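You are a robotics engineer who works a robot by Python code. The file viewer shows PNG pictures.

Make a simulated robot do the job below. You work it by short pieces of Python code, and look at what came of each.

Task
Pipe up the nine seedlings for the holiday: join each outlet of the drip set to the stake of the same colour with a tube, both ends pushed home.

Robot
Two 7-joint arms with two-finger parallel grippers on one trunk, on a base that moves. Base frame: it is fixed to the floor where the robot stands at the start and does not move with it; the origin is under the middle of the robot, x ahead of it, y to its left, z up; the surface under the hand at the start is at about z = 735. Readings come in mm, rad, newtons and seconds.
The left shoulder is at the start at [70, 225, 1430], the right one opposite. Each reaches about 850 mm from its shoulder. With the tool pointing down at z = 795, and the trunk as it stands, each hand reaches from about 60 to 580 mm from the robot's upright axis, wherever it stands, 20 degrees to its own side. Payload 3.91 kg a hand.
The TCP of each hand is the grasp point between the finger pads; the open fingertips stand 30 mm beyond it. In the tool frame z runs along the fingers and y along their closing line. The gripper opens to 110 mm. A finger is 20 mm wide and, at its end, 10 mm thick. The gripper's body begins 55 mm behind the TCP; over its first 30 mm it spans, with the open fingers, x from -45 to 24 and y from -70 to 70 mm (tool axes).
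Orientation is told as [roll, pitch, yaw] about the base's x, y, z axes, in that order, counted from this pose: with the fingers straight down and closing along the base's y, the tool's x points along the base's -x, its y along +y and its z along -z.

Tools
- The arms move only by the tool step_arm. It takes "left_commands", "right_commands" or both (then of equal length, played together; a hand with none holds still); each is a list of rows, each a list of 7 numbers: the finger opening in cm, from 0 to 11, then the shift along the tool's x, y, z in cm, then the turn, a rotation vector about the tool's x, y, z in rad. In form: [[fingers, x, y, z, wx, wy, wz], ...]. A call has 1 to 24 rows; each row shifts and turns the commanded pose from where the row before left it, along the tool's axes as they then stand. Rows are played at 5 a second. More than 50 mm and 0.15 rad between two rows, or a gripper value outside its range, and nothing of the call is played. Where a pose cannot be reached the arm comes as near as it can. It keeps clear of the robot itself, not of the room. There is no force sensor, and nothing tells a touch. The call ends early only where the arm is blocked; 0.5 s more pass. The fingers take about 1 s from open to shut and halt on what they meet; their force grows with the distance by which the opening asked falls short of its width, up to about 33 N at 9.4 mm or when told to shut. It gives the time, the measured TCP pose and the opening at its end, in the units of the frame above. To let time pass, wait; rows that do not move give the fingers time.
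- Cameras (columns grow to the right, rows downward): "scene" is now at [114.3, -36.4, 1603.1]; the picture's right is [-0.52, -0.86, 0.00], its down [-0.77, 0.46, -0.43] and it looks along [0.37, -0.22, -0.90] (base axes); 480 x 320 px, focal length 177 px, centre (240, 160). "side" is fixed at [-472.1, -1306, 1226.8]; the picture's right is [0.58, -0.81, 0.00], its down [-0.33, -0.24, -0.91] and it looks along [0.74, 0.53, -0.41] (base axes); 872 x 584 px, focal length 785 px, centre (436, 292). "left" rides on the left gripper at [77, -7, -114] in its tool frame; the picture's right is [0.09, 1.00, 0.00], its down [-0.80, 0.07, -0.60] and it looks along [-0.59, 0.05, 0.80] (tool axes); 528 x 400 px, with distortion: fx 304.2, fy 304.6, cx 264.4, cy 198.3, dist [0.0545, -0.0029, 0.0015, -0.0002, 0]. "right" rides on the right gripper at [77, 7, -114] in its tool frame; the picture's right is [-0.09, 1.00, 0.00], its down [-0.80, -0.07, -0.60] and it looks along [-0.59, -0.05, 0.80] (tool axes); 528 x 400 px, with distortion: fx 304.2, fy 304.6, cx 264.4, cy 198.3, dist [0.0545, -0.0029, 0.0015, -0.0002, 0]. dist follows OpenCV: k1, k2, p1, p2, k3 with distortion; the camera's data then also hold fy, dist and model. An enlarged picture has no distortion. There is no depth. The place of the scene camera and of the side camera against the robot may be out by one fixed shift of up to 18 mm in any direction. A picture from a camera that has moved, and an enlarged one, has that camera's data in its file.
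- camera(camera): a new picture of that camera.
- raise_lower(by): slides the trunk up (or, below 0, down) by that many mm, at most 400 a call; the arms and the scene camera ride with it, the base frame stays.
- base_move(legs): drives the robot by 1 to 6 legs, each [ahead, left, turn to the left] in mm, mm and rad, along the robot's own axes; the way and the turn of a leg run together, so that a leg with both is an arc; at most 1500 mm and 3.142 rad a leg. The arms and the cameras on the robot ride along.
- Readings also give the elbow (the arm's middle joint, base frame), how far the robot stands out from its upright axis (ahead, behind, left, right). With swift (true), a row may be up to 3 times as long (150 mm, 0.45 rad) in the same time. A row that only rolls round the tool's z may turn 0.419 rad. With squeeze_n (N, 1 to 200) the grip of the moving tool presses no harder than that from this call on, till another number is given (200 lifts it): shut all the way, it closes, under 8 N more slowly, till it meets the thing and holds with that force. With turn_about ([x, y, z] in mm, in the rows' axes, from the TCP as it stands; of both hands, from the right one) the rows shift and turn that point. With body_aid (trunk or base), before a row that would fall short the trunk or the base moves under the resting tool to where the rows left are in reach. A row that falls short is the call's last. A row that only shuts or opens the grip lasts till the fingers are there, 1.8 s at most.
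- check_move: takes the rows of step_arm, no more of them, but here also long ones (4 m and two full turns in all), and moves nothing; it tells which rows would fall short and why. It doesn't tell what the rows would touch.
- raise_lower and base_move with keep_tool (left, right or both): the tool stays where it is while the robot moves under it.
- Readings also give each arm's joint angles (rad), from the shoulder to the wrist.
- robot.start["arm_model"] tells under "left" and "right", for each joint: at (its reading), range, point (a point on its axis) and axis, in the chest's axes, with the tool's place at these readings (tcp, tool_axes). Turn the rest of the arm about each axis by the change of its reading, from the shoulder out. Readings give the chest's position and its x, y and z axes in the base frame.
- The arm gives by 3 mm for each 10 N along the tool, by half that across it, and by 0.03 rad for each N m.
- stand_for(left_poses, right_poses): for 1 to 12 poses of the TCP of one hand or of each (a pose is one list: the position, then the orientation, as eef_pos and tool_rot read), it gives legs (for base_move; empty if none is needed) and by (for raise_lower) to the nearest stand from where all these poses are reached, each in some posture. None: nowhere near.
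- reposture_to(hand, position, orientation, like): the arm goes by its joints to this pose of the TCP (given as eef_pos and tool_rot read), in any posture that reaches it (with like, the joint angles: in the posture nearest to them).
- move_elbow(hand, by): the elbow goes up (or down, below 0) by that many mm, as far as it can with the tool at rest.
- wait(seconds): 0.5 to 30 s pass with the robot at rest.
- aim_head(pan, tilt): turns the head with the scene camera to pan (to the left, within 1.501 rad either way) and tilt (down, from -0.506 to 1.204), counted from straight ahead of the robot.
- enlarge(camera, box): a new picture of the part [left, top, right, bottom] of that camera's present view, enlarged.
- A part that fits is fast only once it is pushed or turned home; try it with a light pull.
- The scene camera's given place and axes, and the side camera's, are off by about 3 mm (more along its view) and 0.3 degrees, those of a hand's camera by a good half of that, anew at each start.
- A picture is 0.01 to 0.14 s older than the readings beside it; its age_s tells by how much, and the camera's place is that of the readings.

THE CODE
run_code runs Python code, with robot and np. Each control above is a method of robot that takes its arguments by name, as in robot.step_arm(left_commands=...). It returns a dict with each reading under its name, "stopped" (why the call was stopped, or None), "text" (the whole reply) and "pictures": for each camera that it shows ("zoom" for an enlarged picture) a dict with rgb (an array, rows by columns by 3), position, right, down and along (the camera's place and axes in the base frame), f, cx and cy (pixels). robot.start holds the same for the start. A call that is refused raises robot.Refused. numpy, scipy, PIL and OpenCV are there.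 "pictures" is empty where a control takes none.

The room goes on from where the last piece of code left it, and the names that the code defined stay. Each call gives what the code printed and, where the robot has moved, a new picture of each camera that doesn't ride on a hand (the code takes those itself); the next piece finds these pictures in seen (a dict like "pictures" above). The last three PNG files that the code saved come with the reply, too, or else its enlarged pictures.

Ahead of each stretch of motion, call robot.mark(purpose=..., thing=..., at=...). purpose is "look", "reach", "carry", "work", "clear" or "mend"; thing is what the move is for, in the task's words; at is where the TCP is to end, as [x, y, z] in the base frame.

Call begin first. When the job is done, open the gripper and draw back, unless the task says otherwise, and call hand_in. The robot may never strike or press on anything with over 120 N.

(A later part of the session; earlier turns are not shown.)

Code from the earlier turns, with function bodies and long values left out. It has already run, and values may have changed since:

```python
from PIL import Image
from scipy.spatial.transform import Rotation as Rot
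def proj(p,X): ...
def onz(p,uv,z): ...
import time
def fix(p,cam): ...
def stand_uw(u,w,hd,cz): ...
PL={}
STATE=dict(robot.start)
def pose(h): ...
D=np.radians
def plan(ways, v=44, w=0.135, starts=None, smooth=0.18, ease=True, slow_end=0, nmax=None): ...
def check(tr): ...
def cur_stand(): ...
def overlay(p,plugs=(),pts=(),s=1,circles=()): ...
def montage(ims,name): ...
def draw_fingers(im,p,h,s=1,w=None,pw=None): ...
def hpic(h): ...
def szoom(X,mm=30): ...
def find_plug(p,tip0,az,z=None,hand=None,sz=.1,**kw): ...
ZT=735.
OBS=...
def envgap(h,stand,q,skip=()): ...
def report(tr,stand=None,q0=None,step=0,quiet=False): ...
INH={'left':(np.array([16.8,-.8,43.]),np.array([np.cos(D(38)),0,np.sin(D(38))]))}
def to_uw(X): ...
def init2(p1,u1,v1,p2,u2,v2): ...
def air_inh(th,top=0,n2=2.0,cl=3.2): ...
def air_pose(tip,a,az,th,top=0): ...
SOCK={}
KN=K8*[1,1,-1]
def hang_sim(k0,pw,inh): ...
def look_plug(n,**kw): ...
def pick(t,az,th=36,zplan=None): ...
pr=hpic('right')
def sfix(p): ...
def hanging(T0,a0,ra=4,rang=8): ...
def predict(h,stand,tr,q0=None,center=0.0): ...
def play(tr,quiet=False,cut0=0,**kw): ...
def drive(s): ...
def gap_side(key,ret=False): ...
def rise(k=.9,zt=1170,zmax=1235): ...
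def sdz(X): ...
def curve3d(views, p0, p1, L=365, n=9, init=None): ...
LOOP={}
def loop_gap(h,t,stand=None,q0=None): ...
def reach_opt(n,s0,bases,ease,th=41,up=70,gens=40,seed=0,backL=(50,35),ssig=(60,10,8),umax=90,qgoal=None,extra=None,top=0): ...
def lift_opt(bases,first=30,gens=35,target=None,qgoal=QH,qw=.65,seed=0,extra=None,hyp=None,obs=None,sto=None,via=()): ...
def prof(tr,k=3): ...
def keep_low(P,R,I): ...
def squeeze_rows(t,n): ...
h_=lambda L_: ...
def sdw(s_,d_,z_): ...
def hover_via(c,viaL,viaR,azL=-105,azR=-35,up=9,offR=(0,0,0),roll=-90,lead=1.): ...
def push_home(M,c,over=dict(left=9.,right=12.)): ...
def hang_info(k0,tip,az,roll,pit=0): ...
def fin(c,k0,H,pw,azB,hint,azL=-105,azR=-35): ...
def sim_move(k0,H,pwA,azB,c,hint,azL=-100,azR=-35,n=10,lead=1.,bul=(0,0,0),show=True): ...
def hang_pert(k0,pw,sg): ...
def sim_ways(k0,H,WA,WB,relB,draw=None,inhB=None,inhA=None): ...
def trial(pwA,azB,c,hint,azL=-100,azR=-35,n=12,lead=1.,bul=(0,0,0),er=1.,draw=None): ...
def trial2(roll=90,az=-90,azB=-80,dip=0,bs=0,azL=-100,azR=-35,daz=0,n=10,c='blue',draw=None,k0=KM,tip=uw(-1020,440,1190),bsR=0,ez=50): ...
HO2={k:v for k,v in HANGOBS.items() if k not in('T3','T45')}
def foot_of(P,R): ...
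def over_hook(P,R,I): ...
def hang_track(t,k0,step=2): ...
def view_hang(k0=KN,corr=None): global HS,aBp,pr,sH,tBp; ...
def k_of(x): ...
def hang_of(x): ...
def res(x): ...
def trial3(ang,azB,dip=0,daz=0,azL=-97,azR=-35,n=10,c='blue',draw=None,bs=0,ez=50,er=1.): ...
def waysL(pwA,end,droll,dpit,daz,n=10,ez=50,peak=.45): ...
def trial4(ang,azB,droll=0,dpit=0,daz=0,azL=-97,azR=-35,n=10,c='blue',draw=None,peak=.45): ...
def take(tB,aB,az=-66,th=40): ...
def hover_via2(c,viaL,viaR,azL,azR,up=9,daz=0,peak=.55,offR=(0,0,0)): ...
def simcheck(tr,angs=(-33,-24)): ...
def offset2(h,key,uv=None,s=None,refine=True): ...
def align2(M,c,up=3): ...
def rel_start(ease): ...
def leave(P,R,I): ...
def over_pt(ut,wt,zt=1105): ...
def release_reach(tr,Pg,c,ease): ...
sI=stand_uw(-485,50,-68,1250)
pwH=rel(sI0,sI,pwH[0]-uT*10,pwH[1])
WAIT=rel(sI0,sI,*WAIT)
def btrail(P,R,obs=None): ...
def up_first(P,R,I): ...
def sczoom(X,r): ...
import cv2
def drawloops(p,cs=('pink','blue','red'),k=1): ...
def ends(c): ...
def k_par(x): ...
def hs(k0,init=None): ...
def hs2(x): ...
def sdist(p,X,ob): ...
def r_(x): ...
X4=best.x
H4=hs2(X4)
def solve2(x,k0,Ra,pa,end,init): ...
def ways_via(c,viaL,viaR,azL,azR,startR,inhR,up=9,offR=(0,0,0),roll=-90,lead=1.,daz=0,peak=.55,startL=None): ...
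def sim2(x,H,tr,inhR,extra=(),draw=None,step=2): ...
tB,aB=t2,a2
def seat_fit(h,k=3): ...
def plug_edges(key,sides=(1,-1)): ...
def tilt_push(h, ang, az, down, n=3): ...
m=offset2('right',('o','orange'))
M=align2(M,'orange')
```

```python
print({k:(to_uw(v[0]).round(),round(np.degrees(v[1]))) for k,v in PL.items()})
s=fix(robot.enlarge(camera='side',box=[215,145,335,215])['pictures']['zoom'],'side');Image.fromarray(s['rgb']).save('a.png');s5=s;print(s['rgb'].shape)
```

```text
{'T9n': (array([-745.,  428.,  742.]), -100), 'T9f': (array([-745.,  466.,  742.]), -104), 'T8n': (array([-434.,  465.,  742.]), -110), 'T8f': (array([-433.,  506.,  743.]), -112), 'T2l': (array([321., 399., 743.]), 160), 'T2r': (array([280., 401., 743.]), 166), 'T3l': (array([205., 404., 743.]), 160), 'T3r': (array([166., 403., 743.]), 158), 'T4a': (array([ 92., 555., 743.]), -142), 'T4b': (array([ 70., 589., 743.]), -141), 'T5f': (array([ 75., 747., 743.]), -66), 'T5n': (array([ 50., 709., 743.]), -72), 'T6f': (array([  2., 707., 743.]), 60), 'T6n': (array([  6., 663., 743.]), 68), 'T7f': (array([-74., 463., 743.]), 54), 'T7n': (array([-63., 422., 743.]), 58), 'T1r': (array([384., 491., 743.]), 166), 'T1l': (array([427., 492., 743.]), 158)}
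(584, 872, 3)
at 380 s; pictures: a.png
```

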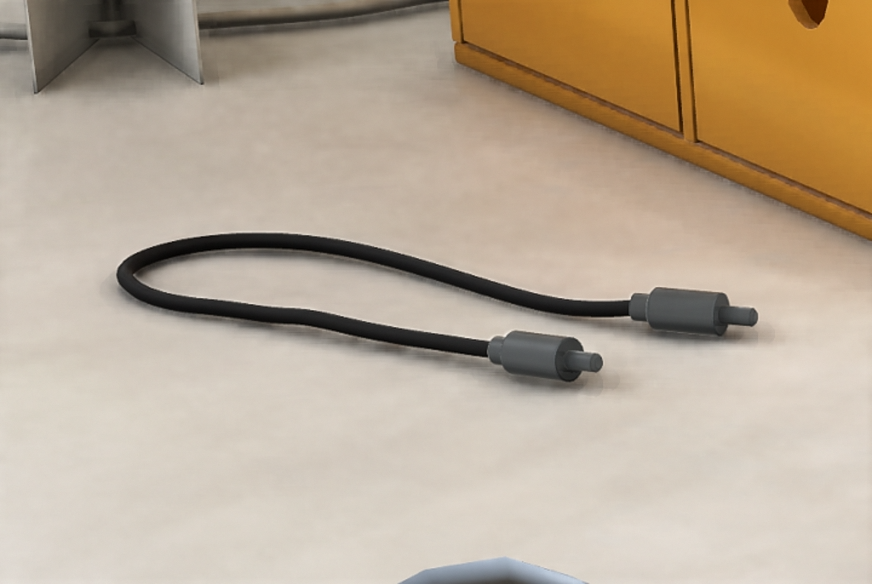

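```python
for n,(u,v) in {'T5n':((598,362),(491,349)),'T5f':((753,316),(634,306))}.items():
    t=onz(s5,u,741.5);b=onz(s5,v,741.5);az=np.arctan2(*(t-b)[1::-1]);print(n,to_uw(t),np.degrees(az),np.linalg.norm(t-b))
    t2,a2,q=find_plug(s5,t,az,z=ZT+6.6,ra=8,rl=8,rang=15);print(to_uw(t2),np.degrees(np.arctan2(a2[1],a2[0])),np.degrees(np.arcsin(a2[2])),q);PL[n]=(t2,np.arctan2(a2[1],a2[0]))
    if n=='T5n': ov=[(t2,a2)]
    else: ov.append((t2,a2))
T5pts=np.array([onz(s5,u,738) for u in [(440,341),(380,332),(310,318),(240,312),(170,300),(125,275),(150,255),(220,241),(300,241),(380,256),(460,281),(540,302),(600,308)]]);print([tuple(to_uw(x)[:2].round()) for x in T5pts])
Image.fromarray(overlay(s5,ov)).save('a.png')
for k,(c,A,hs) in OBS.items(): print(k,to_uw(c).round(),hs.round(),round(np.degrees(np.arctan2(A[0,1],A[0,0]))))
```

```text
T5n [ 68.3  677.25 741.5 ] -76.14461133394819 35.78308728093294
[ 66.44 676.43 741.64] -87.28803851176306 3.1520858102583658 (np.float64(1.0), 0.1, 1.0)
T5f [ 83.61 736.27 741.5 ] -70.64283077760234 38.47246651579898
[ 81.4  735.82 741.6 ] -70.58382832075445 -0.4752700884464412 (np.float64(1.0), 0.04, 1.0)
[(np.float64(126.0), np.float64(655.0)), (np.float64(145.0), np.float64(645.0)), (np.float64(171.0), np.float64(634.0)), (np.float64(189.0), np.float64(620.0)), (np.float64(214.0), np.float64(608.0)), (np.float64(248.0), np.float64(609.0)), (np.float64(265.0), np.float64(624.0)), (np.float64(267.0), np.float64(648.0)), (np.float64(252.0), np.float64(668.0)), (np.float64(221.0), np.float64(681.0)), (np.float64(181.0), np.float64(688.0)), (np.float64(146.0), np.float64(697.0)), (np.float64(129.0), np.float64(709.0))]
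laptop [-579.  726.  788.] [114. 160.  52.] -77
monitor [-214.  869. 1130.] [289.  25. 200.] -108
drawers [ 274.  895. 1118.] [175.  75. 382.] -108
mbase [-217.  836.  742.] [124.  80.   8.] -109
tank [-984.  774.  812.] [141.  22.  78.] -116
frame2 [ -2. 867. 792.] [43. 40. 58.] -111
frame1 [539. 725. 798.] [51. 45. 64.] 72
pots [-962.  596.  788.] [133. 118.  53.] -116
table [-625.  666.  718.] [1375.  300.   18.] -108
fanA [ 635.  514. 1015.] [146.  50.  55.] 72
fanB [ 635.  514. 1015.] [134.  50.  95.] 72
fanC [ 635.  514. 1015.] [106.  50. 128.] 72
fanD [ 635.  514. 1015.] [ 62.  50. 147.] 72
fanM [ 640.  600. 1025.] [65. 75. 75.] 72
fanS [700. 570. 760.] [112. 112.  25.] 72
pot [ 300.  880. 1300.] [170. 120. 200.] 72
at 380 s; pictures: a.png
```

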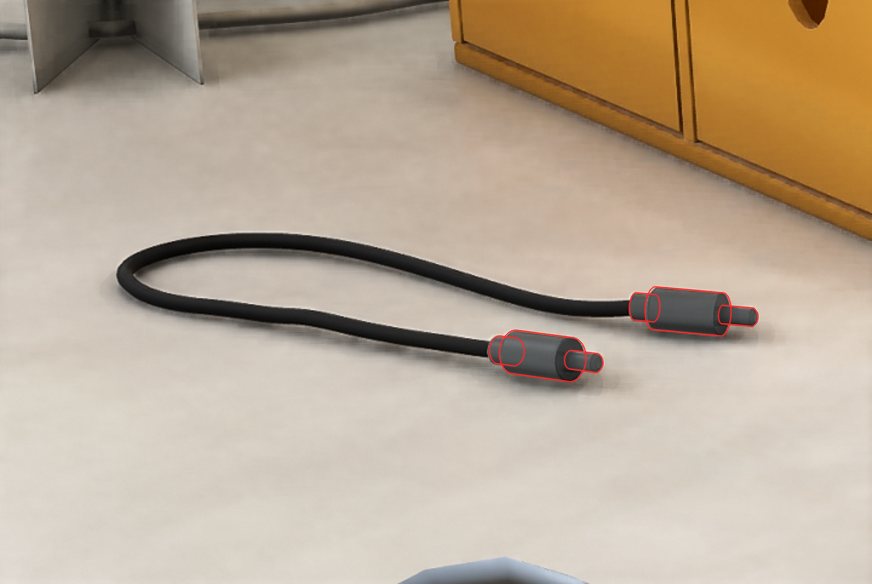

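```python
EASE=dict(right=11.5)
import time as _t;t0=_t.time()
tr,sP,Pg,Rg,c_=reach_opt('T5n',(-170,70,-68),[[-0.1,1.57,-1.6,1.32,0.82,0.22,-1.44],[0.3,1.3,-1.7,1.4,0.8,0.1,-1.4]],EASE,gens=50,ssig=(60,8,5),extra=leave);print(_t.time()-t0)
print(loop_gap('right',tr['right']))
```

```text
cost 10.6 rows 20.7 err 0.0 marg 0.30 cam 162 gap 55 arm 113 sweep 102 stand [-185.   76.] -68 pick q [-0.02  1.43 -1.91  0.97  1.17  0.39 -1.37] err 0.0 m 0.30 cam 164 gap 103
cost 10.9 rows 21.0 err 0.1 marg 0.28 cam 162 gap 55 arm 113 sweep 102 stand [-175.   78.] -68 pick q [ 0.22  1.44 -2.17  1.02  1.17  0.35 -1.39] err 0.0 m 0.30 cam 163 gap 103
left 25 rows; end q [-0.01  1.68 -1.87  1.26  1.12  0.46 -1.46] err 0.0 margin 0.30@8 cam 162@1 env 55 laptop@9
right 25 rows; end q [-0.66  0.05 -0.57  2.19  0.53 -0.29 -0.05] err 0.1 margin 0.28@2 cam 126@5 env 65 pots@0
  arm gap 78@2 end 303
every row is in reach {'left': (101.74083544017242, 'mbase'), 'right': (204.27521097989134, 'table')}
[array([-770.,  534.,  951.]), array([-657.,  542.,  933.]), array([-522.,  554.,  928.]), array([-412.,  593.,  883.]), array([-333.,  618.,  851.]), array([-273.,  630.,  837.]), array([-225.,  634.,  834.]), array([-200.,  635.,  835.])] {'green': (174, 0, 588), 'purple': (175, 0, 666), 'pink': (54, 0, 517), 'yellow': (165, 0, 647), 'blue': (113, 0, 585), 'red': (163, 0, 632)}
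84.56140303611755
{'green': (89, 2, 200), 'purple': (82, 2, 215), 'pink': (42, 2, 191), 'yellow': (125, 0, 234), 'blue': (11, 2, 177), 'red': (73, 0, 203)}
at 380 s; pictures: scene, side
```

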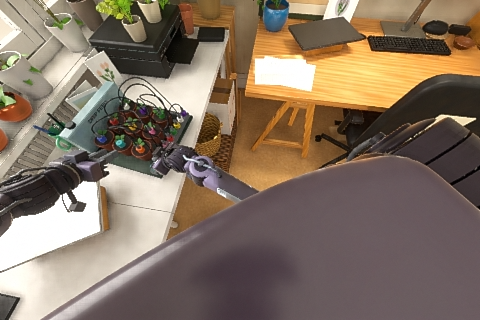

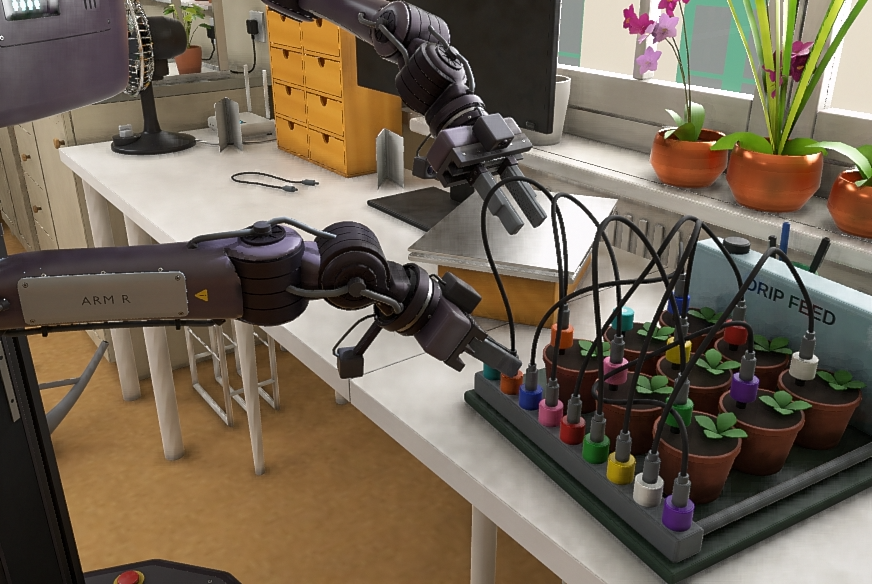

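```python
C=sdw(-160,20,910)
v1=sfix(szoom(C,130));v2=hpic('left');zc=fix(robot.enlarge(camera='scene',box=[105,95,205,185])['pictures']['zoom'],'scene')
Image.fromarray(v1['rgb']).save('a.png');montage([overlay(v2,s=1.5),overlay(zc,s=2)],'b.png')
```

```text
at 380 s; pictures: a.png, b.png
```

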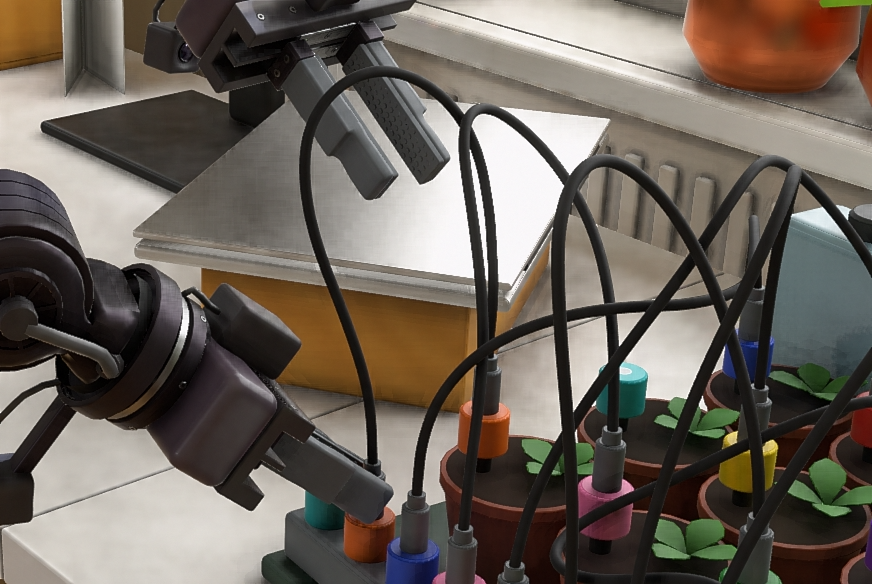

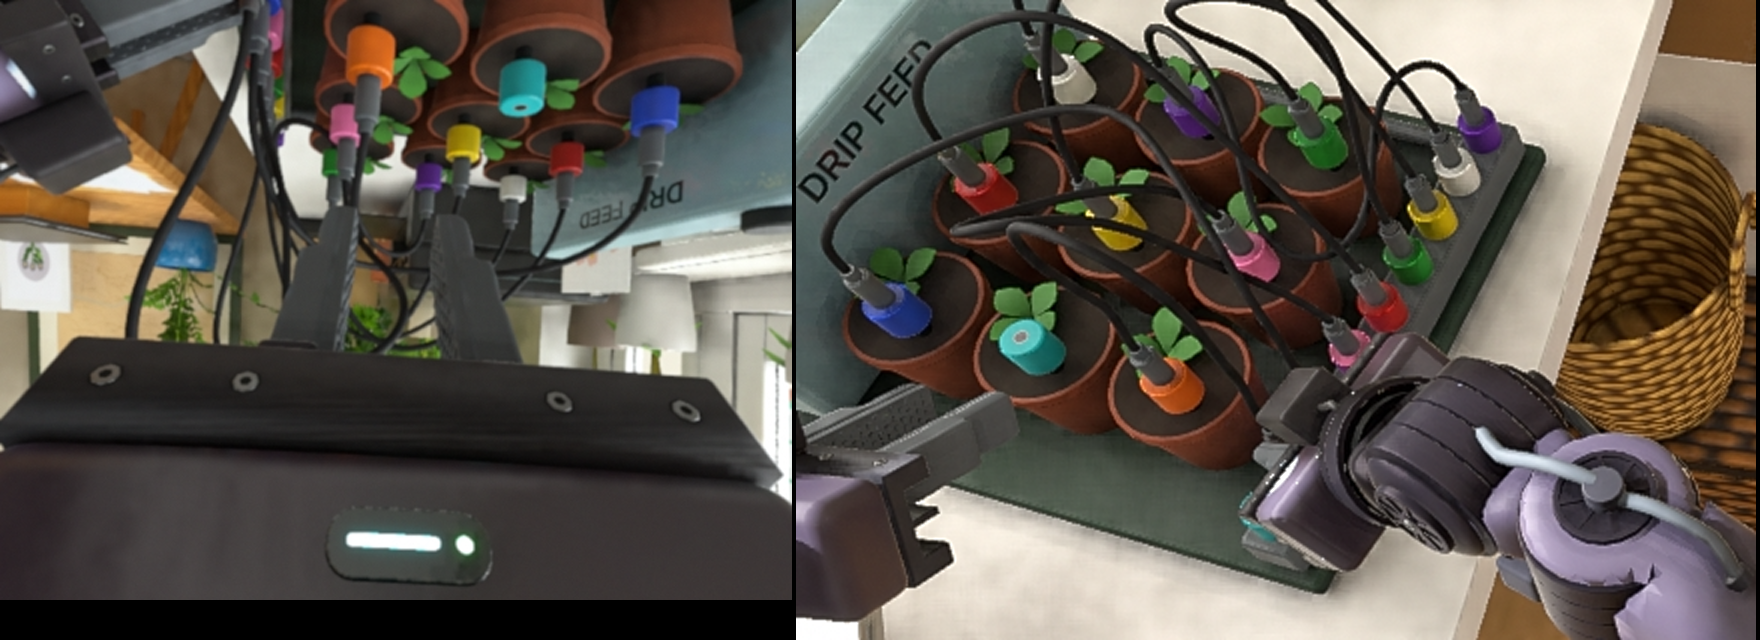

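```python
sh=proj(zc,SOCK['s','teal'])[0]-(np.array([1021-796,338]))/2;print(sh)
S_=lambda L:(np.array(L,float)-[796,0])/2+sh
or1=[(372,440),(366,385),(348,325),(322,260),(307,195),(308,135),(335,90),(380,72),(425,86),(462,120),(483,175),(491,240),(492,310)]
or2=S_([(1125,328),(1080,290),(1035,258),(1013,234),(1035,227),(1075,241),(1130,279),(1195,338),(1245,398)])
or3=np.array([(240,20),(215,110),(175,205),(145,270),(132,330),(365,140),(355,200)])/1.5
LOOP['orange']=curve3d([(v1,or1),(zc,or2),(v2,or3)],*ends('orange'),L=380,n=9,init=[sdw(-170,-20,890),sdw(-160,-50,960),sdw(-160,-10,1010),sdw(-160,40,980),sdw(-163,55,920)])
pk1=[(467,490),(476,400),(482,320),(478,245),(467,180),(466,130),(482,108),(515,123),(555,165),(590,225),(608,290),(613,360)]
pk2=S_([(1320,318),(1270,288),(1200,252),(1130,225),(1060,218),(1000,226),(958,232),(990,213),(1050,193),(1120,182),(1175,189),(1205,205)])
LOOP['pink']=curve3d([(v1,pk1),(zc,pk2)],*ends('pink'),L=380,n=9,init=LOOP['pink'][[28,58,82,108,135]])
for c in('orange','pink'): print(c,[tuple(sdz(x).round().astype(int).tolist()) for x in LOOP[c][::12]])
montage([drawloops(v1,('orange','pink')),drawloops(zc,('orange','pink'),k=1.8)],'a.png');print(loop_gap('right',tr['right']),loop_gap('left',tr['left']))
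```

```text
[ 3.44 -6.86]
fit 4.4 L 388
fit 1.8 L 384
orange [(-174, 0, 823), (-177, -9, 871), (-182, -26, 930), (-185, -33, 973), (-187, -32, 996), (-190, -30, 1001), (-194, -26, 998), (-196, -14, 997), (-193, 4, 1002), (-183, 21, 1000), (-168, 31, 984), (-158, 39, 955), (-159, 49, 917), (-164, 56, 878)]
pink [(-105, 0, 823), (-111, 6, 868), (-126, 16, 918), (-141, 20, 954), (-153, 22, 973), (-162, 33, 984), (-170, 50, 989), (-175, 64, 985), (-178, 70, 974), (-170, 72, 964), (-151, 72, 959), (-124, 69, 946), (-96, 62, 916), (-80, 57, 878)]
{'green': (89, 2, 200), 'purple': (82, 2, 215), 'pink': (42, 2, 189), 'yellow': (125, 0, 234), 'blue': (11, 2, 177), 'red': (73, 0, 203), 'orange': (7, 2, 158)} {'green': (174, 0, 588), 'purple': (175, 0, 666), 'pink': (61, 0, 521), 'yellow': (165, 0, 647), 'blue': (113, 0, 585), 'red': (163, 0, 632), 'orange': (67, 0, 464)}
at 380 s; pictures: a.png
```

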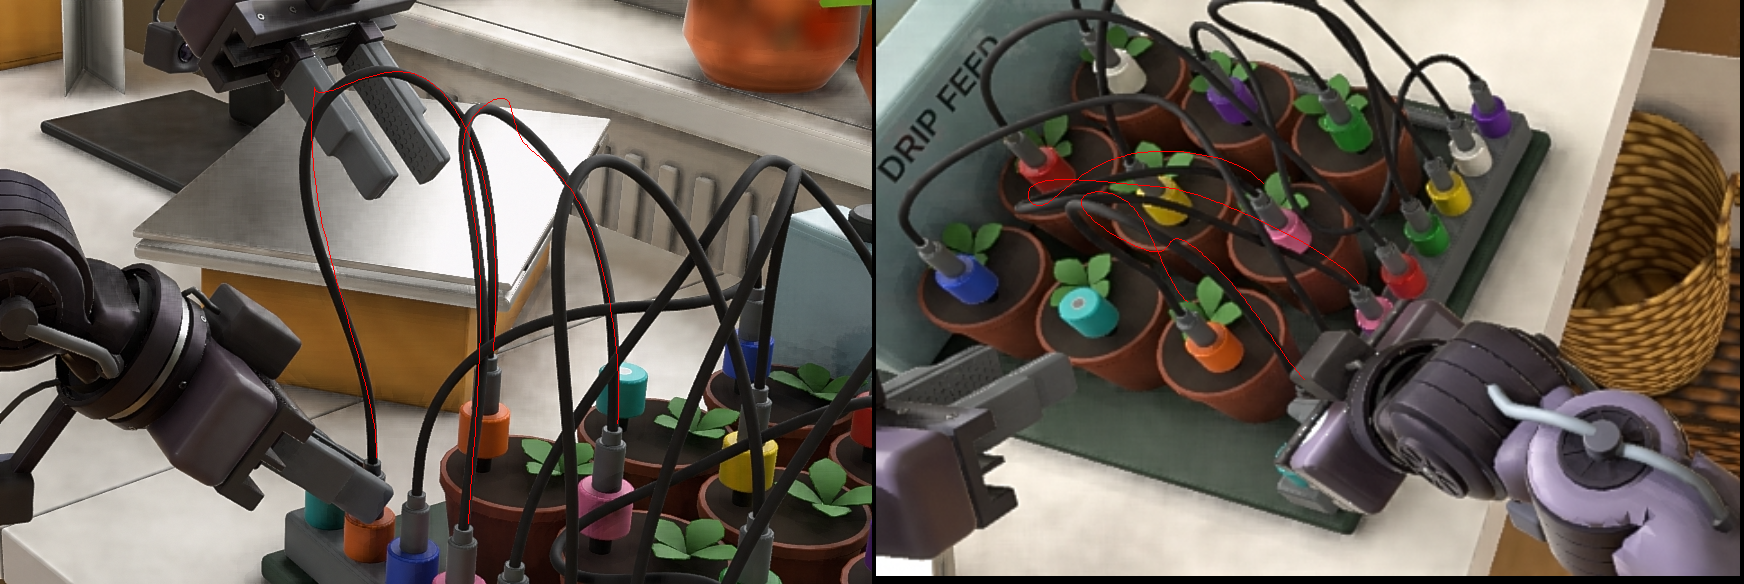

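```python
release_reach(tr,Pg,'orange',EASE);drive(sP);time.sleep(.3)
tP,azP,im=look_plug('T5n');print(gap_side(('o','orange'))[:2],gap_side(('s','orange'))[:2],plug_edges(('o','orange')));montage([hpic('left')['rgb'],im],'a.png')
```

```text
left 22 rows; err [-1.72  0.61 -1.5 ] w 29.3 q [-0.01  1.69 -1.87  1.27  1.11  0.46 -1.47]
right 22 rows; err [ 0.86  1.06 -0.56] w 39.3 q [-0.64  0.06 -0.59  2.19  0.56 -0.29 -0.04]
base None [-183.08   74.14 1252.  ] -68.1 t 389.2
T5n [ 661.23 -152.76  741.64] moved [-1.85 -3.45  0.  ] az -86.0 el 2.3 (np.float64(0.81), 0.07, 1.0)
(np.float64(-0.04999999999999871), 72) (np.float64(-0.29999999999999893), 90) {1: 'x0 0.30 tilt 0.9 n12 cap 0.04', -1: 'x0 nan tilt nan n0 cap 0.08'}
at 389 s; pictures: scene, side, a.png
```

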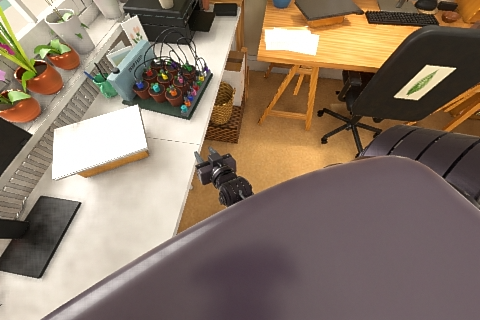

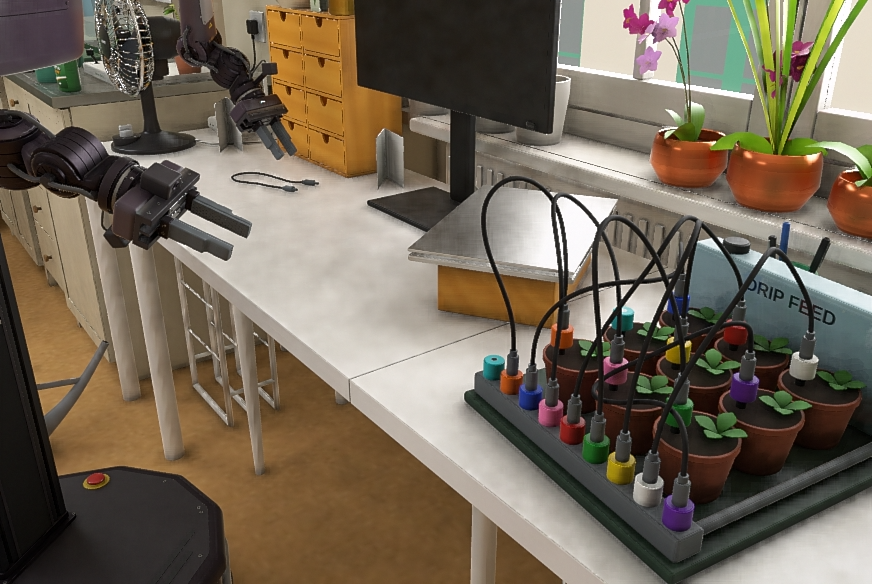

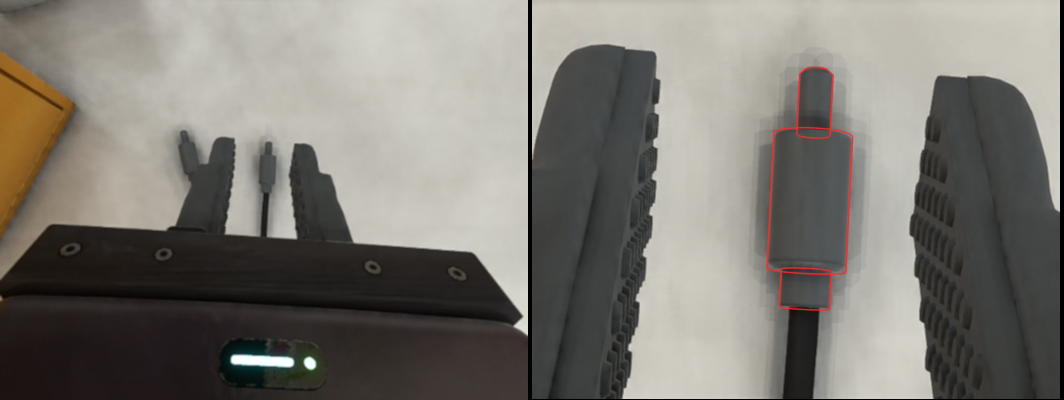

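```python
im=pick(tP,azP,th=41)
P,R=pose('left');tip=P+R@INH['left'][0];a=R@INH['left'][1];s=szoom(tip-a*16,24)
montage([im,draw_fingers(overlay(s,[(tip,a)]),s,'left')],'a.png');print(STATE['left_gripper_width'])
```

```text
left 7 rows; err [-3.23 -0.47  0.4 ] w 11.6 q [-0.02  1.47 -1.86  1.08  1.11  0.37 -1.43]
in hand [14.62  0.18 43.66] vs [15.23  0.   44.25] (0.93, 0.06, 1.0)
11.6
        if isinstance(b,dict): P0,R0_=reuse(b['t'],b['s'],(p0,R),end,b.get('skip',0))
        else: P0,R0_=dense_of((p0,R),aerway(p0,R,*end,*b,0,0,n=NS,lift=100) if len(b)==2 else jointway('left',cs,q0,np.array(b),0,0,end,(p0,R),n=NS,lift=60))
        c,x=cem(f,np.zeros(15),SIG*(.45 if isinstance(b,dict) else 1),gens,seed=seed);Pp,Rr,I,tp=f(x[None],True);res.append((c,Pp,Rr))
        print('cost %.1f rows %.1f err %.1f marg %.2f cam %.0f gap %.0f arm %.0f trail %.0f exit %.0f'%(c,I['rows'][0],I['ep'][0],I['m'][0],I['cam'][0],I['gap'][0,4:].min(),I['ag'][0],tp[1][0],tp[2][0]),I['Q'][0,-1])
at 391 s; pictures: scene, side, a.png
```

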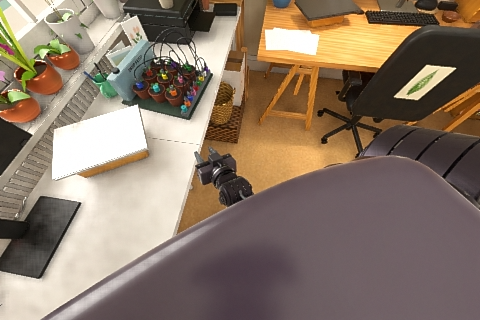

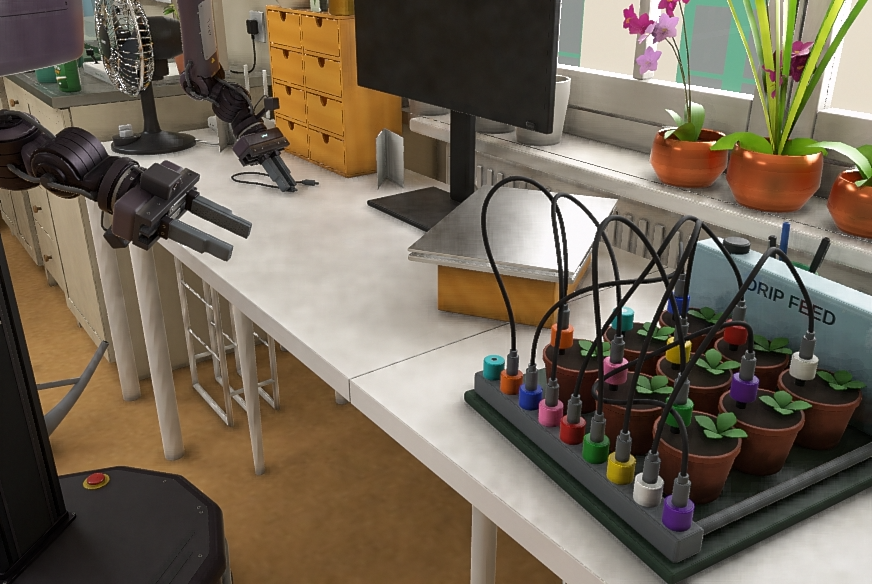

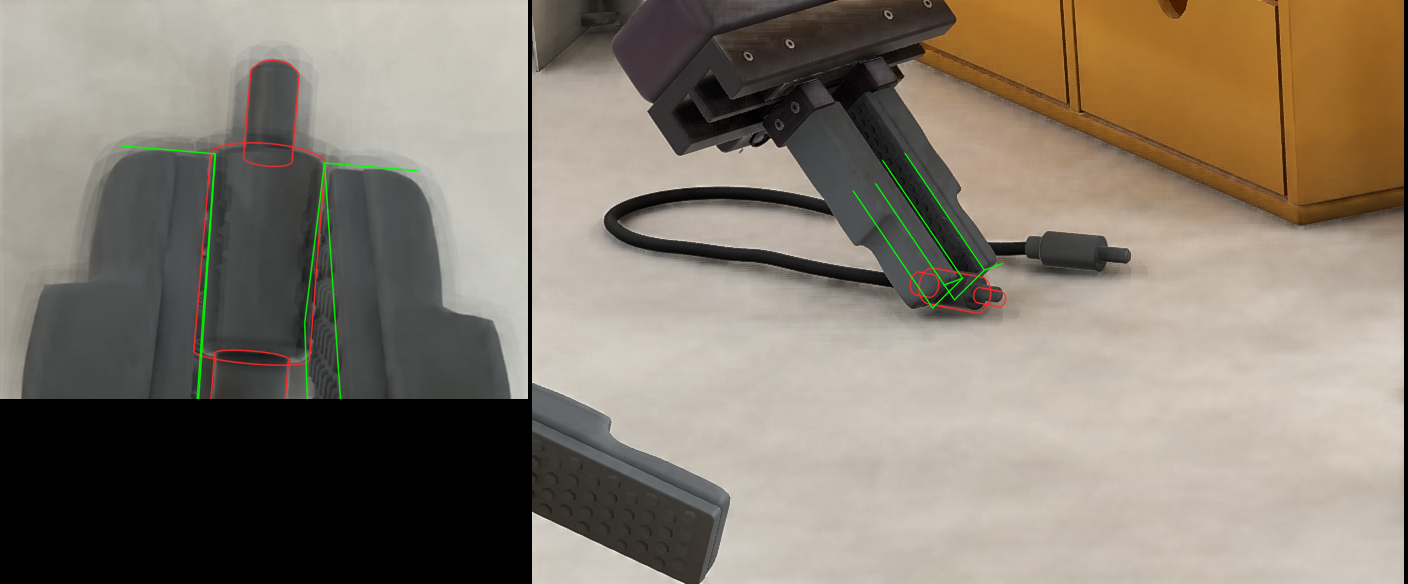

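```python
t0=_t.time();tr,c_=lift_opt([[0.6,0.35,-1.1,2.2,0.75,-0.87,-1.4]],extra=rise(1.2),gens=55,qw=.8,obs=HO2);print(_t.time()-t0)
prof(tr)
for r in hang_track(tr['left'],KN,2): print(r)
```

```text
cost 16.4 rows 23.6 err 0.0 marg 0.28 cam 133 gap 90 arm 135 trail 0 exit 0 [ 1.01  0.52 -1.45  2.15  0.82 -0.99 -1.03]
left 27 rows; end q [ 0.96  0.51 -1.4   2.15  0.81 -0.98 -1.08] err 0.1 margin 0.27@21 cam 135@27 env 42 table@0
  arm gap 114@27 end 114
every row is in reach [array([ 98., 660., 764.]), array([ 54., 649., 865.]), array([-16., 633., 976.]), array([ -91.,  614., 1085.]), array([-177.,  592., 1183.]), array([-273.,  565., 1233.]), array([-386.,  540., 1178.]), array([-503.,  509., 1206.]), array([-591.,  426., 1220.]), array([-609.,  378., 1190.])] [0, -2, -5, -7, -6, -2, -2, -11, -6, 0] {'left': (207.02263854122623, 'laptop'), 'right': (204.76131866770686, 'table')}
35.71294665336609
[ 98. 660. 764.] [-86. -49. 180.] exit [ 0.92 -0.38 -0.  ] [-0.03  1.45 -1.86  1.04  1.12  0.38 -1.41]
[ 54. 649. 865.] [-100.  -45.  163.] exit [ 0.93 -0.36 -0.04] [ 0.06  1.8  -1.79  1.41  1.01  0.65 -1.38]
[-16. 633. 976.] [-116.  -36.  141.] exit [ 0.93 -0.35 -0.09] [ 0.13  2.06 -1.64  1.65  0.98  0.96 -1.06]
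[ -91.  614. 1085.] [-127.  -23.  122.] exit [ 0.92 -0.37 -0.11] [ 0.36  2.21 -1.53  1.81  0.99  1.19 -0.56]
[-177.  592. 1183.] [-132.   -8.  104.] exit [ 0.91 -0.4  -0.1 ] [ 0.69  2.2  -1.43  1.97  0.93  1.22  0.01]
[-273.  565. 1233.] [-130.    7.   86.] exit [ 0.89 -0.46 -0.04] [ 0.82  2.06 -1.35  2.14  0.83  0.93  0.3 ]
[-386.  540. 1178.] [-115.   18.   78.] exit [ 0.76 -0.65 -0.04] [ 0.73  1.66 -1.38  2.23  0.78  0.41 -0.02]
[-503.  509. 1206.] [-101.   19.   88.] exit [ 0.52 -0.83 -0.19] [ 0.83  1.2  -1.31  2.24  0.68 -0.17 -0.53]
[-591.  426. 1220.] [-94.   9.  90.] exit [ 0.43 -0.89 -0.11] [ 0.95  0.74 -1.3   2.2   0.61 -0.74 -0.85]
[-609.  378. 1190.] [-90.  -0.  90.] exit [ 0.39 -0.92  0.  ] [ 0.96  0.51 -1.4   2.15  0.81 -0.98 -1.08]
([98.0, 660.0, 764.0], [163.0, 706.0, 408.0], 0, 'table')
([76.0, 654.0, 827.0], [132.0, 699.0, 471.0], 0, 'table')
([31.0, 644.0, 902.0], [71.0, 683.0, 547.0], 0, 'table')
([-16.0, 633.0, 976.0], [8.0, 663.0, 624.0], 0, 'table')
([-65.0, 621.0, 1049.0], [-54.0, 640.0, 701.0], 0, 'table')
([-118.0, 607.0, 1119.0], [-117.0, 614.0, 776.0], 41, 'table')
([-177.0, 592.0, 1183.0], [-183.0, 585.0, 847.0], 112, 'table')
([-239.0, 575.0, 1226.0], [-252.0, 555.0, 897.0], 162, 'table')
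([-312.0, 555.0, 1224.0], [-330.0, 524.0, 903.0], 168, 'table')
([-386.0, 540.0, 1178.0], [-412.0, 509.0, 858.0], 123, 'table')
([-467.0, 523.0, 1186.0], [-500.0, 503.0, 861.0], 72, 'laptop')
([-538.0, 487.0, 1224.0], [-571.0, 476.0, 895.0], 78, 'laptop')
([-591.0, 426.0, 1220.0], [-618.0, 417.0, 893.0], 136, 'laptop')
([-606.0, 386.0, 1196.0], [-629.0, 377.0, 869.0], 134, 'table')
at 391 s; pictures: scene, side
```

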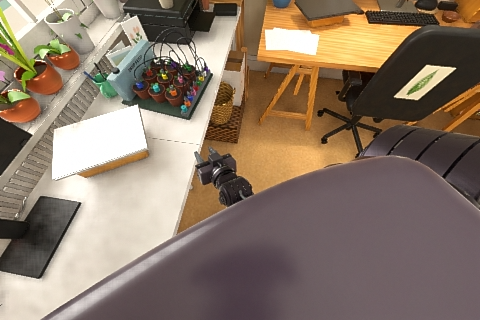

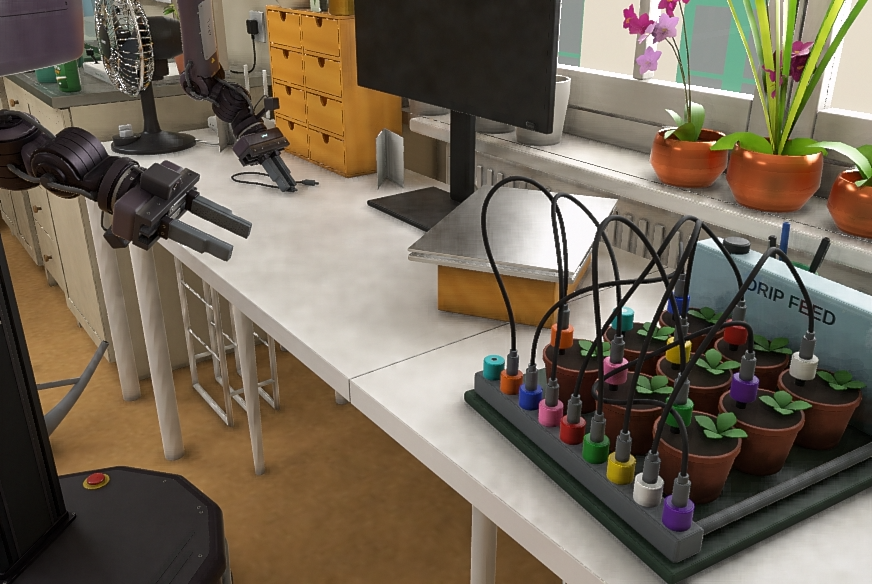

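```python
Tl=tr['left'];zs=np.array([t[0][2] for t in Tl]);i0=int(np.argmax(zs>1100));n=len(Tl)
z2=zs.copy();k=np.arange(n-i0);z2[i0:]=1190-(1190-zs[i0])*np.exp(-k*(zs[i0]-zs[i0-1])/(1190-zs[i0])*1.15)+0;z2[-1]=1190
Tl2=[(np.r_[t[0][:2],z_],t[1],0.) for t,z_ in zip(Tl,z2)]
tl=plan({'left':Tl2[1:]},v=46,w=.143,slow_end=2,smooth=.5);q=report(tl);print(check(tl));print([to_uw(t[0]).round() for t in tl['left'][::2]])
for r in hang_track(tl['left'],KN,3): print(r)
QLH=q['left'].copy()
INH_L=INH['left'];inhR=air_inh(40)
def teal_try(u,viaL,viaR,azB=-80,azL=-105,azR=-35,draw=None,w=50):
    S=stand_uw(u,w,-68,cur_stand()[3]);sh=np.r_[np.array(S[:2])-np.array(sI[:2]),0];pL=(pwH[0]+sh,pwH[1]);tB_=tB+sh
    PB,RB,_=air_pose(tB_,aB,D(azB),40);tr=ways_via('teal',viaL,viaR,azL,azR,(PB,RB),inhR,startL=pL)
    q=report(tr,stand=S,q0={'left':QLH,'right':np.array([-0.15,-0.1,-0.75,1.93,1.22,-0.69,-0.48])})
    H=(H4[0],H4[1]+sh,H4[2],0);g,Xs=sim2(X4,H,tr,inhR,draw=draw);old=INH['right'];INH['right']=inhR
    lg=lambda h,q0:{k:v for k,v in loop_gap(h,tr[h],S,q0).items() if v[0]<45}
    print(' start',sdz(pL[0]+pL[1]@INH['left'][0]),sdz(tB_),'tube-hands',g,'\n tube-loops',[min((int(np.linalg.norm(X[:,None]-L_[None,::2],axis=2).min()),c) for c,L_ in LOOP.items()) for X in Xs],'\n',lg('left',QLH),lg('right',np.array([-0.15,-0.1,-0.75,1.93,1.22,-0.69,-0.48])),'\n end',[tuple(sdz(x).astype(int).tolist()) for x in Xs[-1][::4]]);INH['right']=old
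    return tr,S
_=teal_try(-485,[(-130,-45,1150),(-205,5,1075),(-245,70,980),(-230,125,900),(-188,140,862)],[(-125,-140,858),(-160,-115,845),(-190,-85,830),(-206,-55,818),(-209,-25,810)])
_=teal_try(-375,[(-195,-35,1145),(-225,15,1070),(-238,75,980),(-222,125,900),(-186,140,862)],[(-212,-125,855),(-212,-100,842),(-211,-75,830),(-210,-50,818),(-209,-25,810)],draw='a.png')
```

```text
left 26 rows; end q [ 0.91  0.5  -1.36  2.15  0.8  -0.96 -1.11] err 0.1 margin 0.25@18 cam 137@26 env 42 table@0
  arm gap 112@26 end 112
every row is in reach
[array([ 98., 660., 764.]), array([ 75., 654., 827.]), array([ 31., 644., 903.]), array([-17., 632., 977.]), array([ -66.,  620., 1050.]), array([-120.,  607., 1120.]), array([-179.,  591., 1167.]), array([-243.,  574., 1182.]), array([-320.,  554., 1188.]), array([-406.,  536., 1189.]), array([-491.,  513., 1190.]), array([-563.,  462., 1190.]), array([-600.,  404., 1190.]), array([-609.,  378., 1190.])]
([98.0, 660.0, 764.0], [163.0, 706.0, 408.0], 0, 'table')
([54.0, 649.0, 865.0], [101.0, 691.0, 510.0], 0, 'table')
([-17.0, 632.0, 977.0], [7.0, 662.0, 625.0], 0, 'table')
([-92.0, 614.0, 1086.0], [-86.0, 627.0, 740.0], 5, 'table')
([-179.0, 591.0, 1167.0], [-187.0, 583.0, 831.0], 96, 'table')
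([-278.0, 564.0, 1186.0], [-294.0, 538.0, 862.0], 127, 'table')
([-406.0, 536.0, 1189.0], [-434.0, 508.0, 868.0], 126, 'laptop')
([-530.0, 491.0, 1190.0], [-563.0, 478.0, 862.0], 56, 'laptop')
([-600.0, 404.0, 1190.0], [-625.0, 395.0, 863.0], 128, 'table')
left 16 rows; end q [ 0.63  0.73 -0.75  1.4  -0.69 -0.24  0.91] err 0.1 margin 0.12@5 cam 120@3 env 41 laptop@16
right 16 rows; end q [-0.01 -0.14 -0.59  1.58  0.12 -0.77 -0.17] err 0.0 margin 0.26@16 cam 122@7 env 79 pots@16
  arm gap 39@0 end 85
 start [ -64.  -70. 1190.] [-103. -153.  860.] tube-hands [(27, 7), (27, 0), (27, -5), (28, -4), (28, 2), (28, 13), (28, 16), (27, 16), (27, 15)] 
 tube-loops [(152, 'orange'), (140, 'orange'), (119, 'orange'), (93, 'orange'), (59, 'orange'), (48, 'orange'), (21, 'orange'), (13, 'orange'), (4, 'orange')] 
 {'pink': (13, 16, 13), 'blue': (44, 16, 44), 'orange': (38, 7, 43)} {'blue': (36, 16, 36), 'orange': (2, 16, 2)} 
 end [(-158, 147, 888), (-154, 123, 946), (-146, 79, 992), (-138, 19, 1002), (-152, -15, 953), (-179, -13, 896), (-205, 4, 840)]
left 15 rows; end q [ 0.81  0.32 -0.6   0.92 -0.72 -0.35  0.6 ] err 0.0 margin 0.34@2 cam 122@3 env 41 laptop@15
right 15 rows; end q [ 0.14 -0.19 -0.25  1.44 -0.18 -0.78 -0.18] err 0.0 margin 0.21@15 cam 118@6 env 79 pots@15
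  arm gap 39@0 end 85
 start [-174.  -84. 1190.] [-213. -167.  860.] tube-hands [(27, 7), (27, 1), (27, -4), (28, -4), (28, 3), (28, 15), (28, 16), (27, 15), (27, 15)] 
 tube-loops [(147, 'orange'), (122, 'orange'), (97, 'orange'), (81, 'orange'), (61, 'orange'), (34, 'orange'), (17, 'pink'), (4, 'orange'), (4, 'orange')] 
 {'pink': (13, 15, 13), 'blue': (44, 15, 44), 'orange': (41, 7, 43)} {'blue': (36, 15, 36), 'orange': (2, 15, 2)} 
 end [(-158, 147, 888), (-154, 123, 946), (-146, 79, 992), (-138, 19, 1002), (-152, -15, 953), (-179, -13, 896), (-205, 4, 840)]
at 391 s; pictures: scene, side
```

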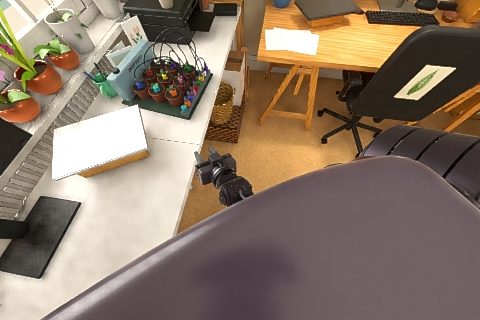

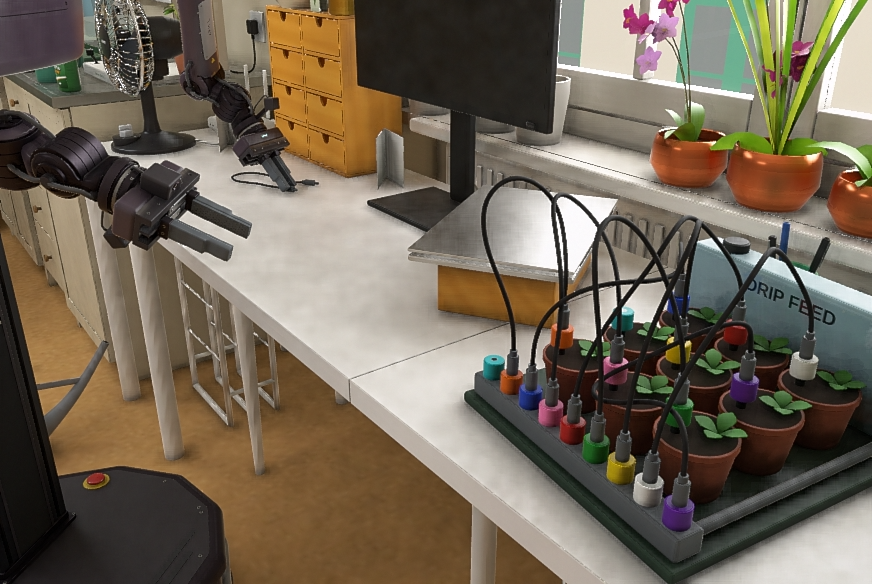

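```python
viaL=[(-175,-40,1145),(-220,10,1070),(-242,72,980),(-226,125,900),(-188,140,862)];viaR=[(-180,-130,856),(-192,-103,843),(-203,-77,830),(-208,-50,818),(-209,-25,810)]
for azL in(-105,-97):
    tr_,S=teal_try(-420,viaL,viaR,azB=-62,azL=azL,draw='a.png')
    Pl,Rl=tr_['left'][-1][:2];Q=predict('left',S,tr_['left']+[(Pl-[0,0,21],Rl,0)],QLH);print(envgap('left',S,Q[-1,:7]))
```

```text
left 15 rows; end q [ 0.73  0.5  -0.69  1.15 -0.72 -0.31  0.77] err 0.0 margin 0.25@4 cam 121@3 env 41 laptop@15
right 15 rows; end q [ 0.08 -0.13 -0.42  1.51 -0.08 -0.78 -0.09] err 0.0 margin 0.28@15 cam 117@4 env 79 pots@15
  arm gap 78@0 end 85
 start [-129.  -78. 1190.] [-168. -161.  860.] tube-hands [(27, -4), (27, -8), (27, -8), (28, -4), (28, 0), (28, 11), (27, 15), (27, 14), (27, 14)] 
 tube-loops [(139, 'orange'), (120, 'orange'), (97, 'orange'), (80, 'orange'), (62, 'orange'), (39, 'orange'), (9, 'orange'), (4, 'orange'), (2, 'orange')] 
 {'pink': (13, 15, 13), 'blue': (44, 15, 44), 'orange': (40, 7, 43)} {'blue': (36, 15, 36), 'orange': (2, 15, 2)} 
 end [(-158, 147, 888), (-156, 122, 946), (-153, 78, 992), (-152, 18, 1005), (-166, -18, 957), (-187, -17, 897), (-205, 4, 840)]
(21.2470015426659, 'laptop')
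left 16 rows; end q [ 0.65  0.47 -0.63  1.24 -0.63 -0.46  0.8 ] err 0.1 margin 0.25@4 cam 120@4 env 50 laptop@16
right 16 rows; end q [ 0.08 -0.13 -0.42  1.51 -0.08 -0.78 -0.09] err 0.0 margin 0.28@16 cam 117@4 env 79 pots@16
  arm gap 76@16 end 76
 start [-129.  -78. 1190.] [-168. -161.  860.] tube-hands [(27, -4), (27, -7), (27, -8), (27, -5), (28, -1), (28, 8), (27, 15), (27, 15), (27, 14)] 
 tube-loops [(139, 'orange'), (121, 'orange'), (100, 'orange'), (83, 'orange'), (60, 'orange'), (45, 'orange'), (16, 'orange'), (10, 'orange'), (1, 'orange')] 
 {'pink': (4, 16, 4), 'orange': (33, 16, 33)} {'blue': (36, 16, 36), 'orange': (2, 16, 2)} 
 end [(-158, 147, 888), (-155, 123, 946), (-151, 78, 992), (-150, 18, 1004), (-164, -18, 957), (-187, -17, 897), (-205, 4, 840)]
(32.64729134159484, 'laptop')
at 391 s; pictures: none, as the robot has not moved
```

```python
S=stand_uw(-420,50,-68,sI[3]);sh=np.r_[np.array(S[:2])-np.array(sI[:2]),0];pwH=(pwH[0]+sh,pwH[1]);WAIT=(WAIT[0]+sh,WAIT[1]);sI=S;tB_exp=tB+sh
robot.mark(purpose='carry',thing='tube for the teal outlet and stake',at=[float(v) for v in pwH[0]])
assert check(tl)=='every row is in reach'
play(tl,cut0=0);drive(sI);view_hang(corr=tB_exp-(lambda H:H[1][-1]+H[2][-1,:,0]*38.7)(hang_sim(KN,pwH,INH['left'])))
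```

```text
left 26 rows; err [-5.57  0.43 -0.4 ] w 11.6 q [ 0.9   0.46 -1.36  2.15  0.84 -0.97 -1.18]
base None [-421.57   54.   1250.5 ] -68.1 t 400.2
[-836.31  297.86  859.18]
at 402 s; pictures: scene, side, a.png
```

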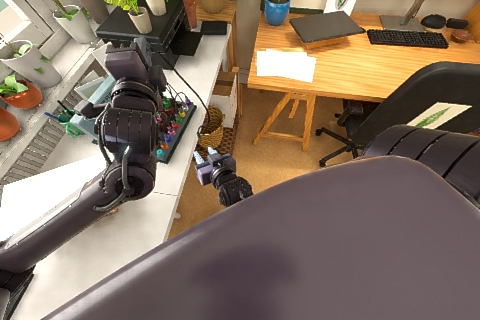

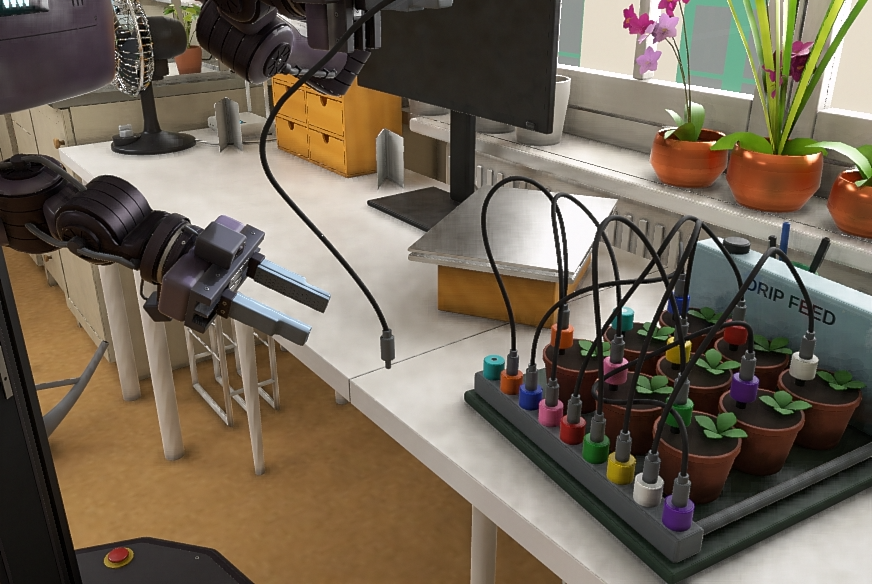

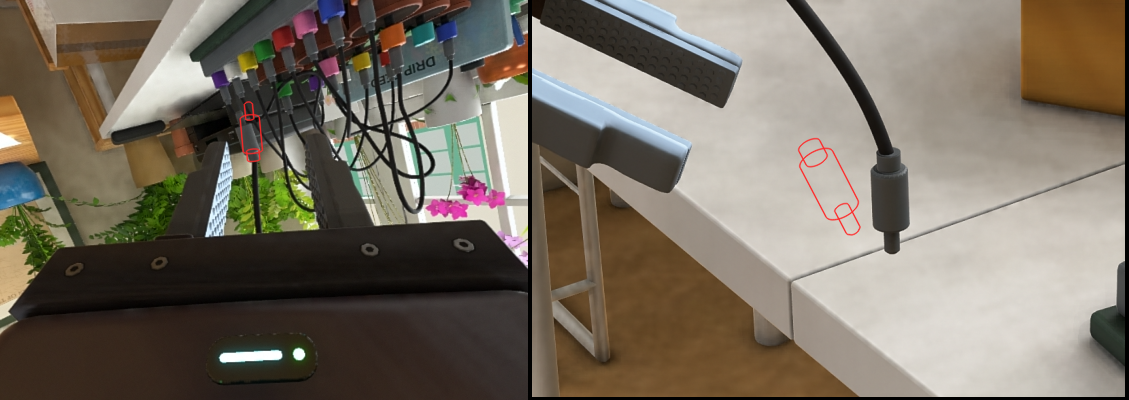

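```python
T0,a0,q=init2(pr,(243,103),(254,153),sH,((892-532)/.68,250/.68),((888-532)/.68,153/.68));print(q,to_uw(T0),to_uw(a0))
a0=np.array([0,0,-1.])
t1,a1,ims=hanging(T0,a0,5,6)
time.sleep(.4);tB,aB,ims=hanging(t1,a1,3,4);print(np.linalg.norm(tB-t1),sdz(tB));montage(ims,'a.png')
for az in (-55,-65,-75):
    P0,R0_=pose('right');P,R,d=air_pose(tB,aB,D(az),40);print(az,R0_.T@(P-P0),np.degrees(Rot.from_matrix(R0_.T@R).magnitude()))
```

```text
(0.1, 1.9, 37.8) [-851.43  304.1   856.27] [ 0.05  0.05 -1.  ]
B [-856.67  301.29  860.28] [-0.02 -0.   -1.  ] miss [-0.64 -0.07 -0.95] (((0.88, 0.09, 0.97), (0.98, 0.1, 1.0)), (None, 0.05, 1.0), (None, 0.06, 1.0), 65)
B [-856.65  301.3   860.28] [-0.02 -0.   -1.  ] miss [-0.64 -0.07 -0.96] (((0.97, 0.06, 0.99), (1.0, 0.07, 1.0)), (None, 0.06, 0.99), (None, 0.07, 1.0), 65)
0.025605807634194996 [-144. -163.  860.]
-55 [-31.48 -16.11  69.63] 26.561846856754265
-65 [-30.55 -13.02  69.42] 21.57414072069045
-75 [-29.84  -9.88  69.73] 20.572267422413795
at 402 s; pictures: a.png
```

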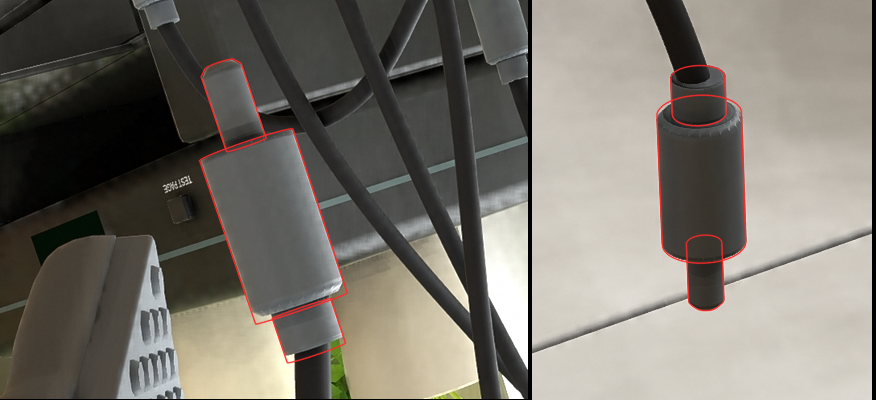

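```python
sv=sfix(fix(robot.camera(camera='side')['pictures']['side'],'side'));zc=fix(robot.enlarge(camera='scene',box=[110,20,260,170])['pictures']['zoom'],'scene');pr=hpic('right');hpic('left');PL_=pose('left')
im=overlay(zc,s=2);cv2.circle(im,tuple((proj(zc,tB)[0]*2).astype(int).tolist()),3,(0,255,0),1);montage([im,pr['rgb']],'a.png')
```

```text
at 402 s; pictures: a.png
```

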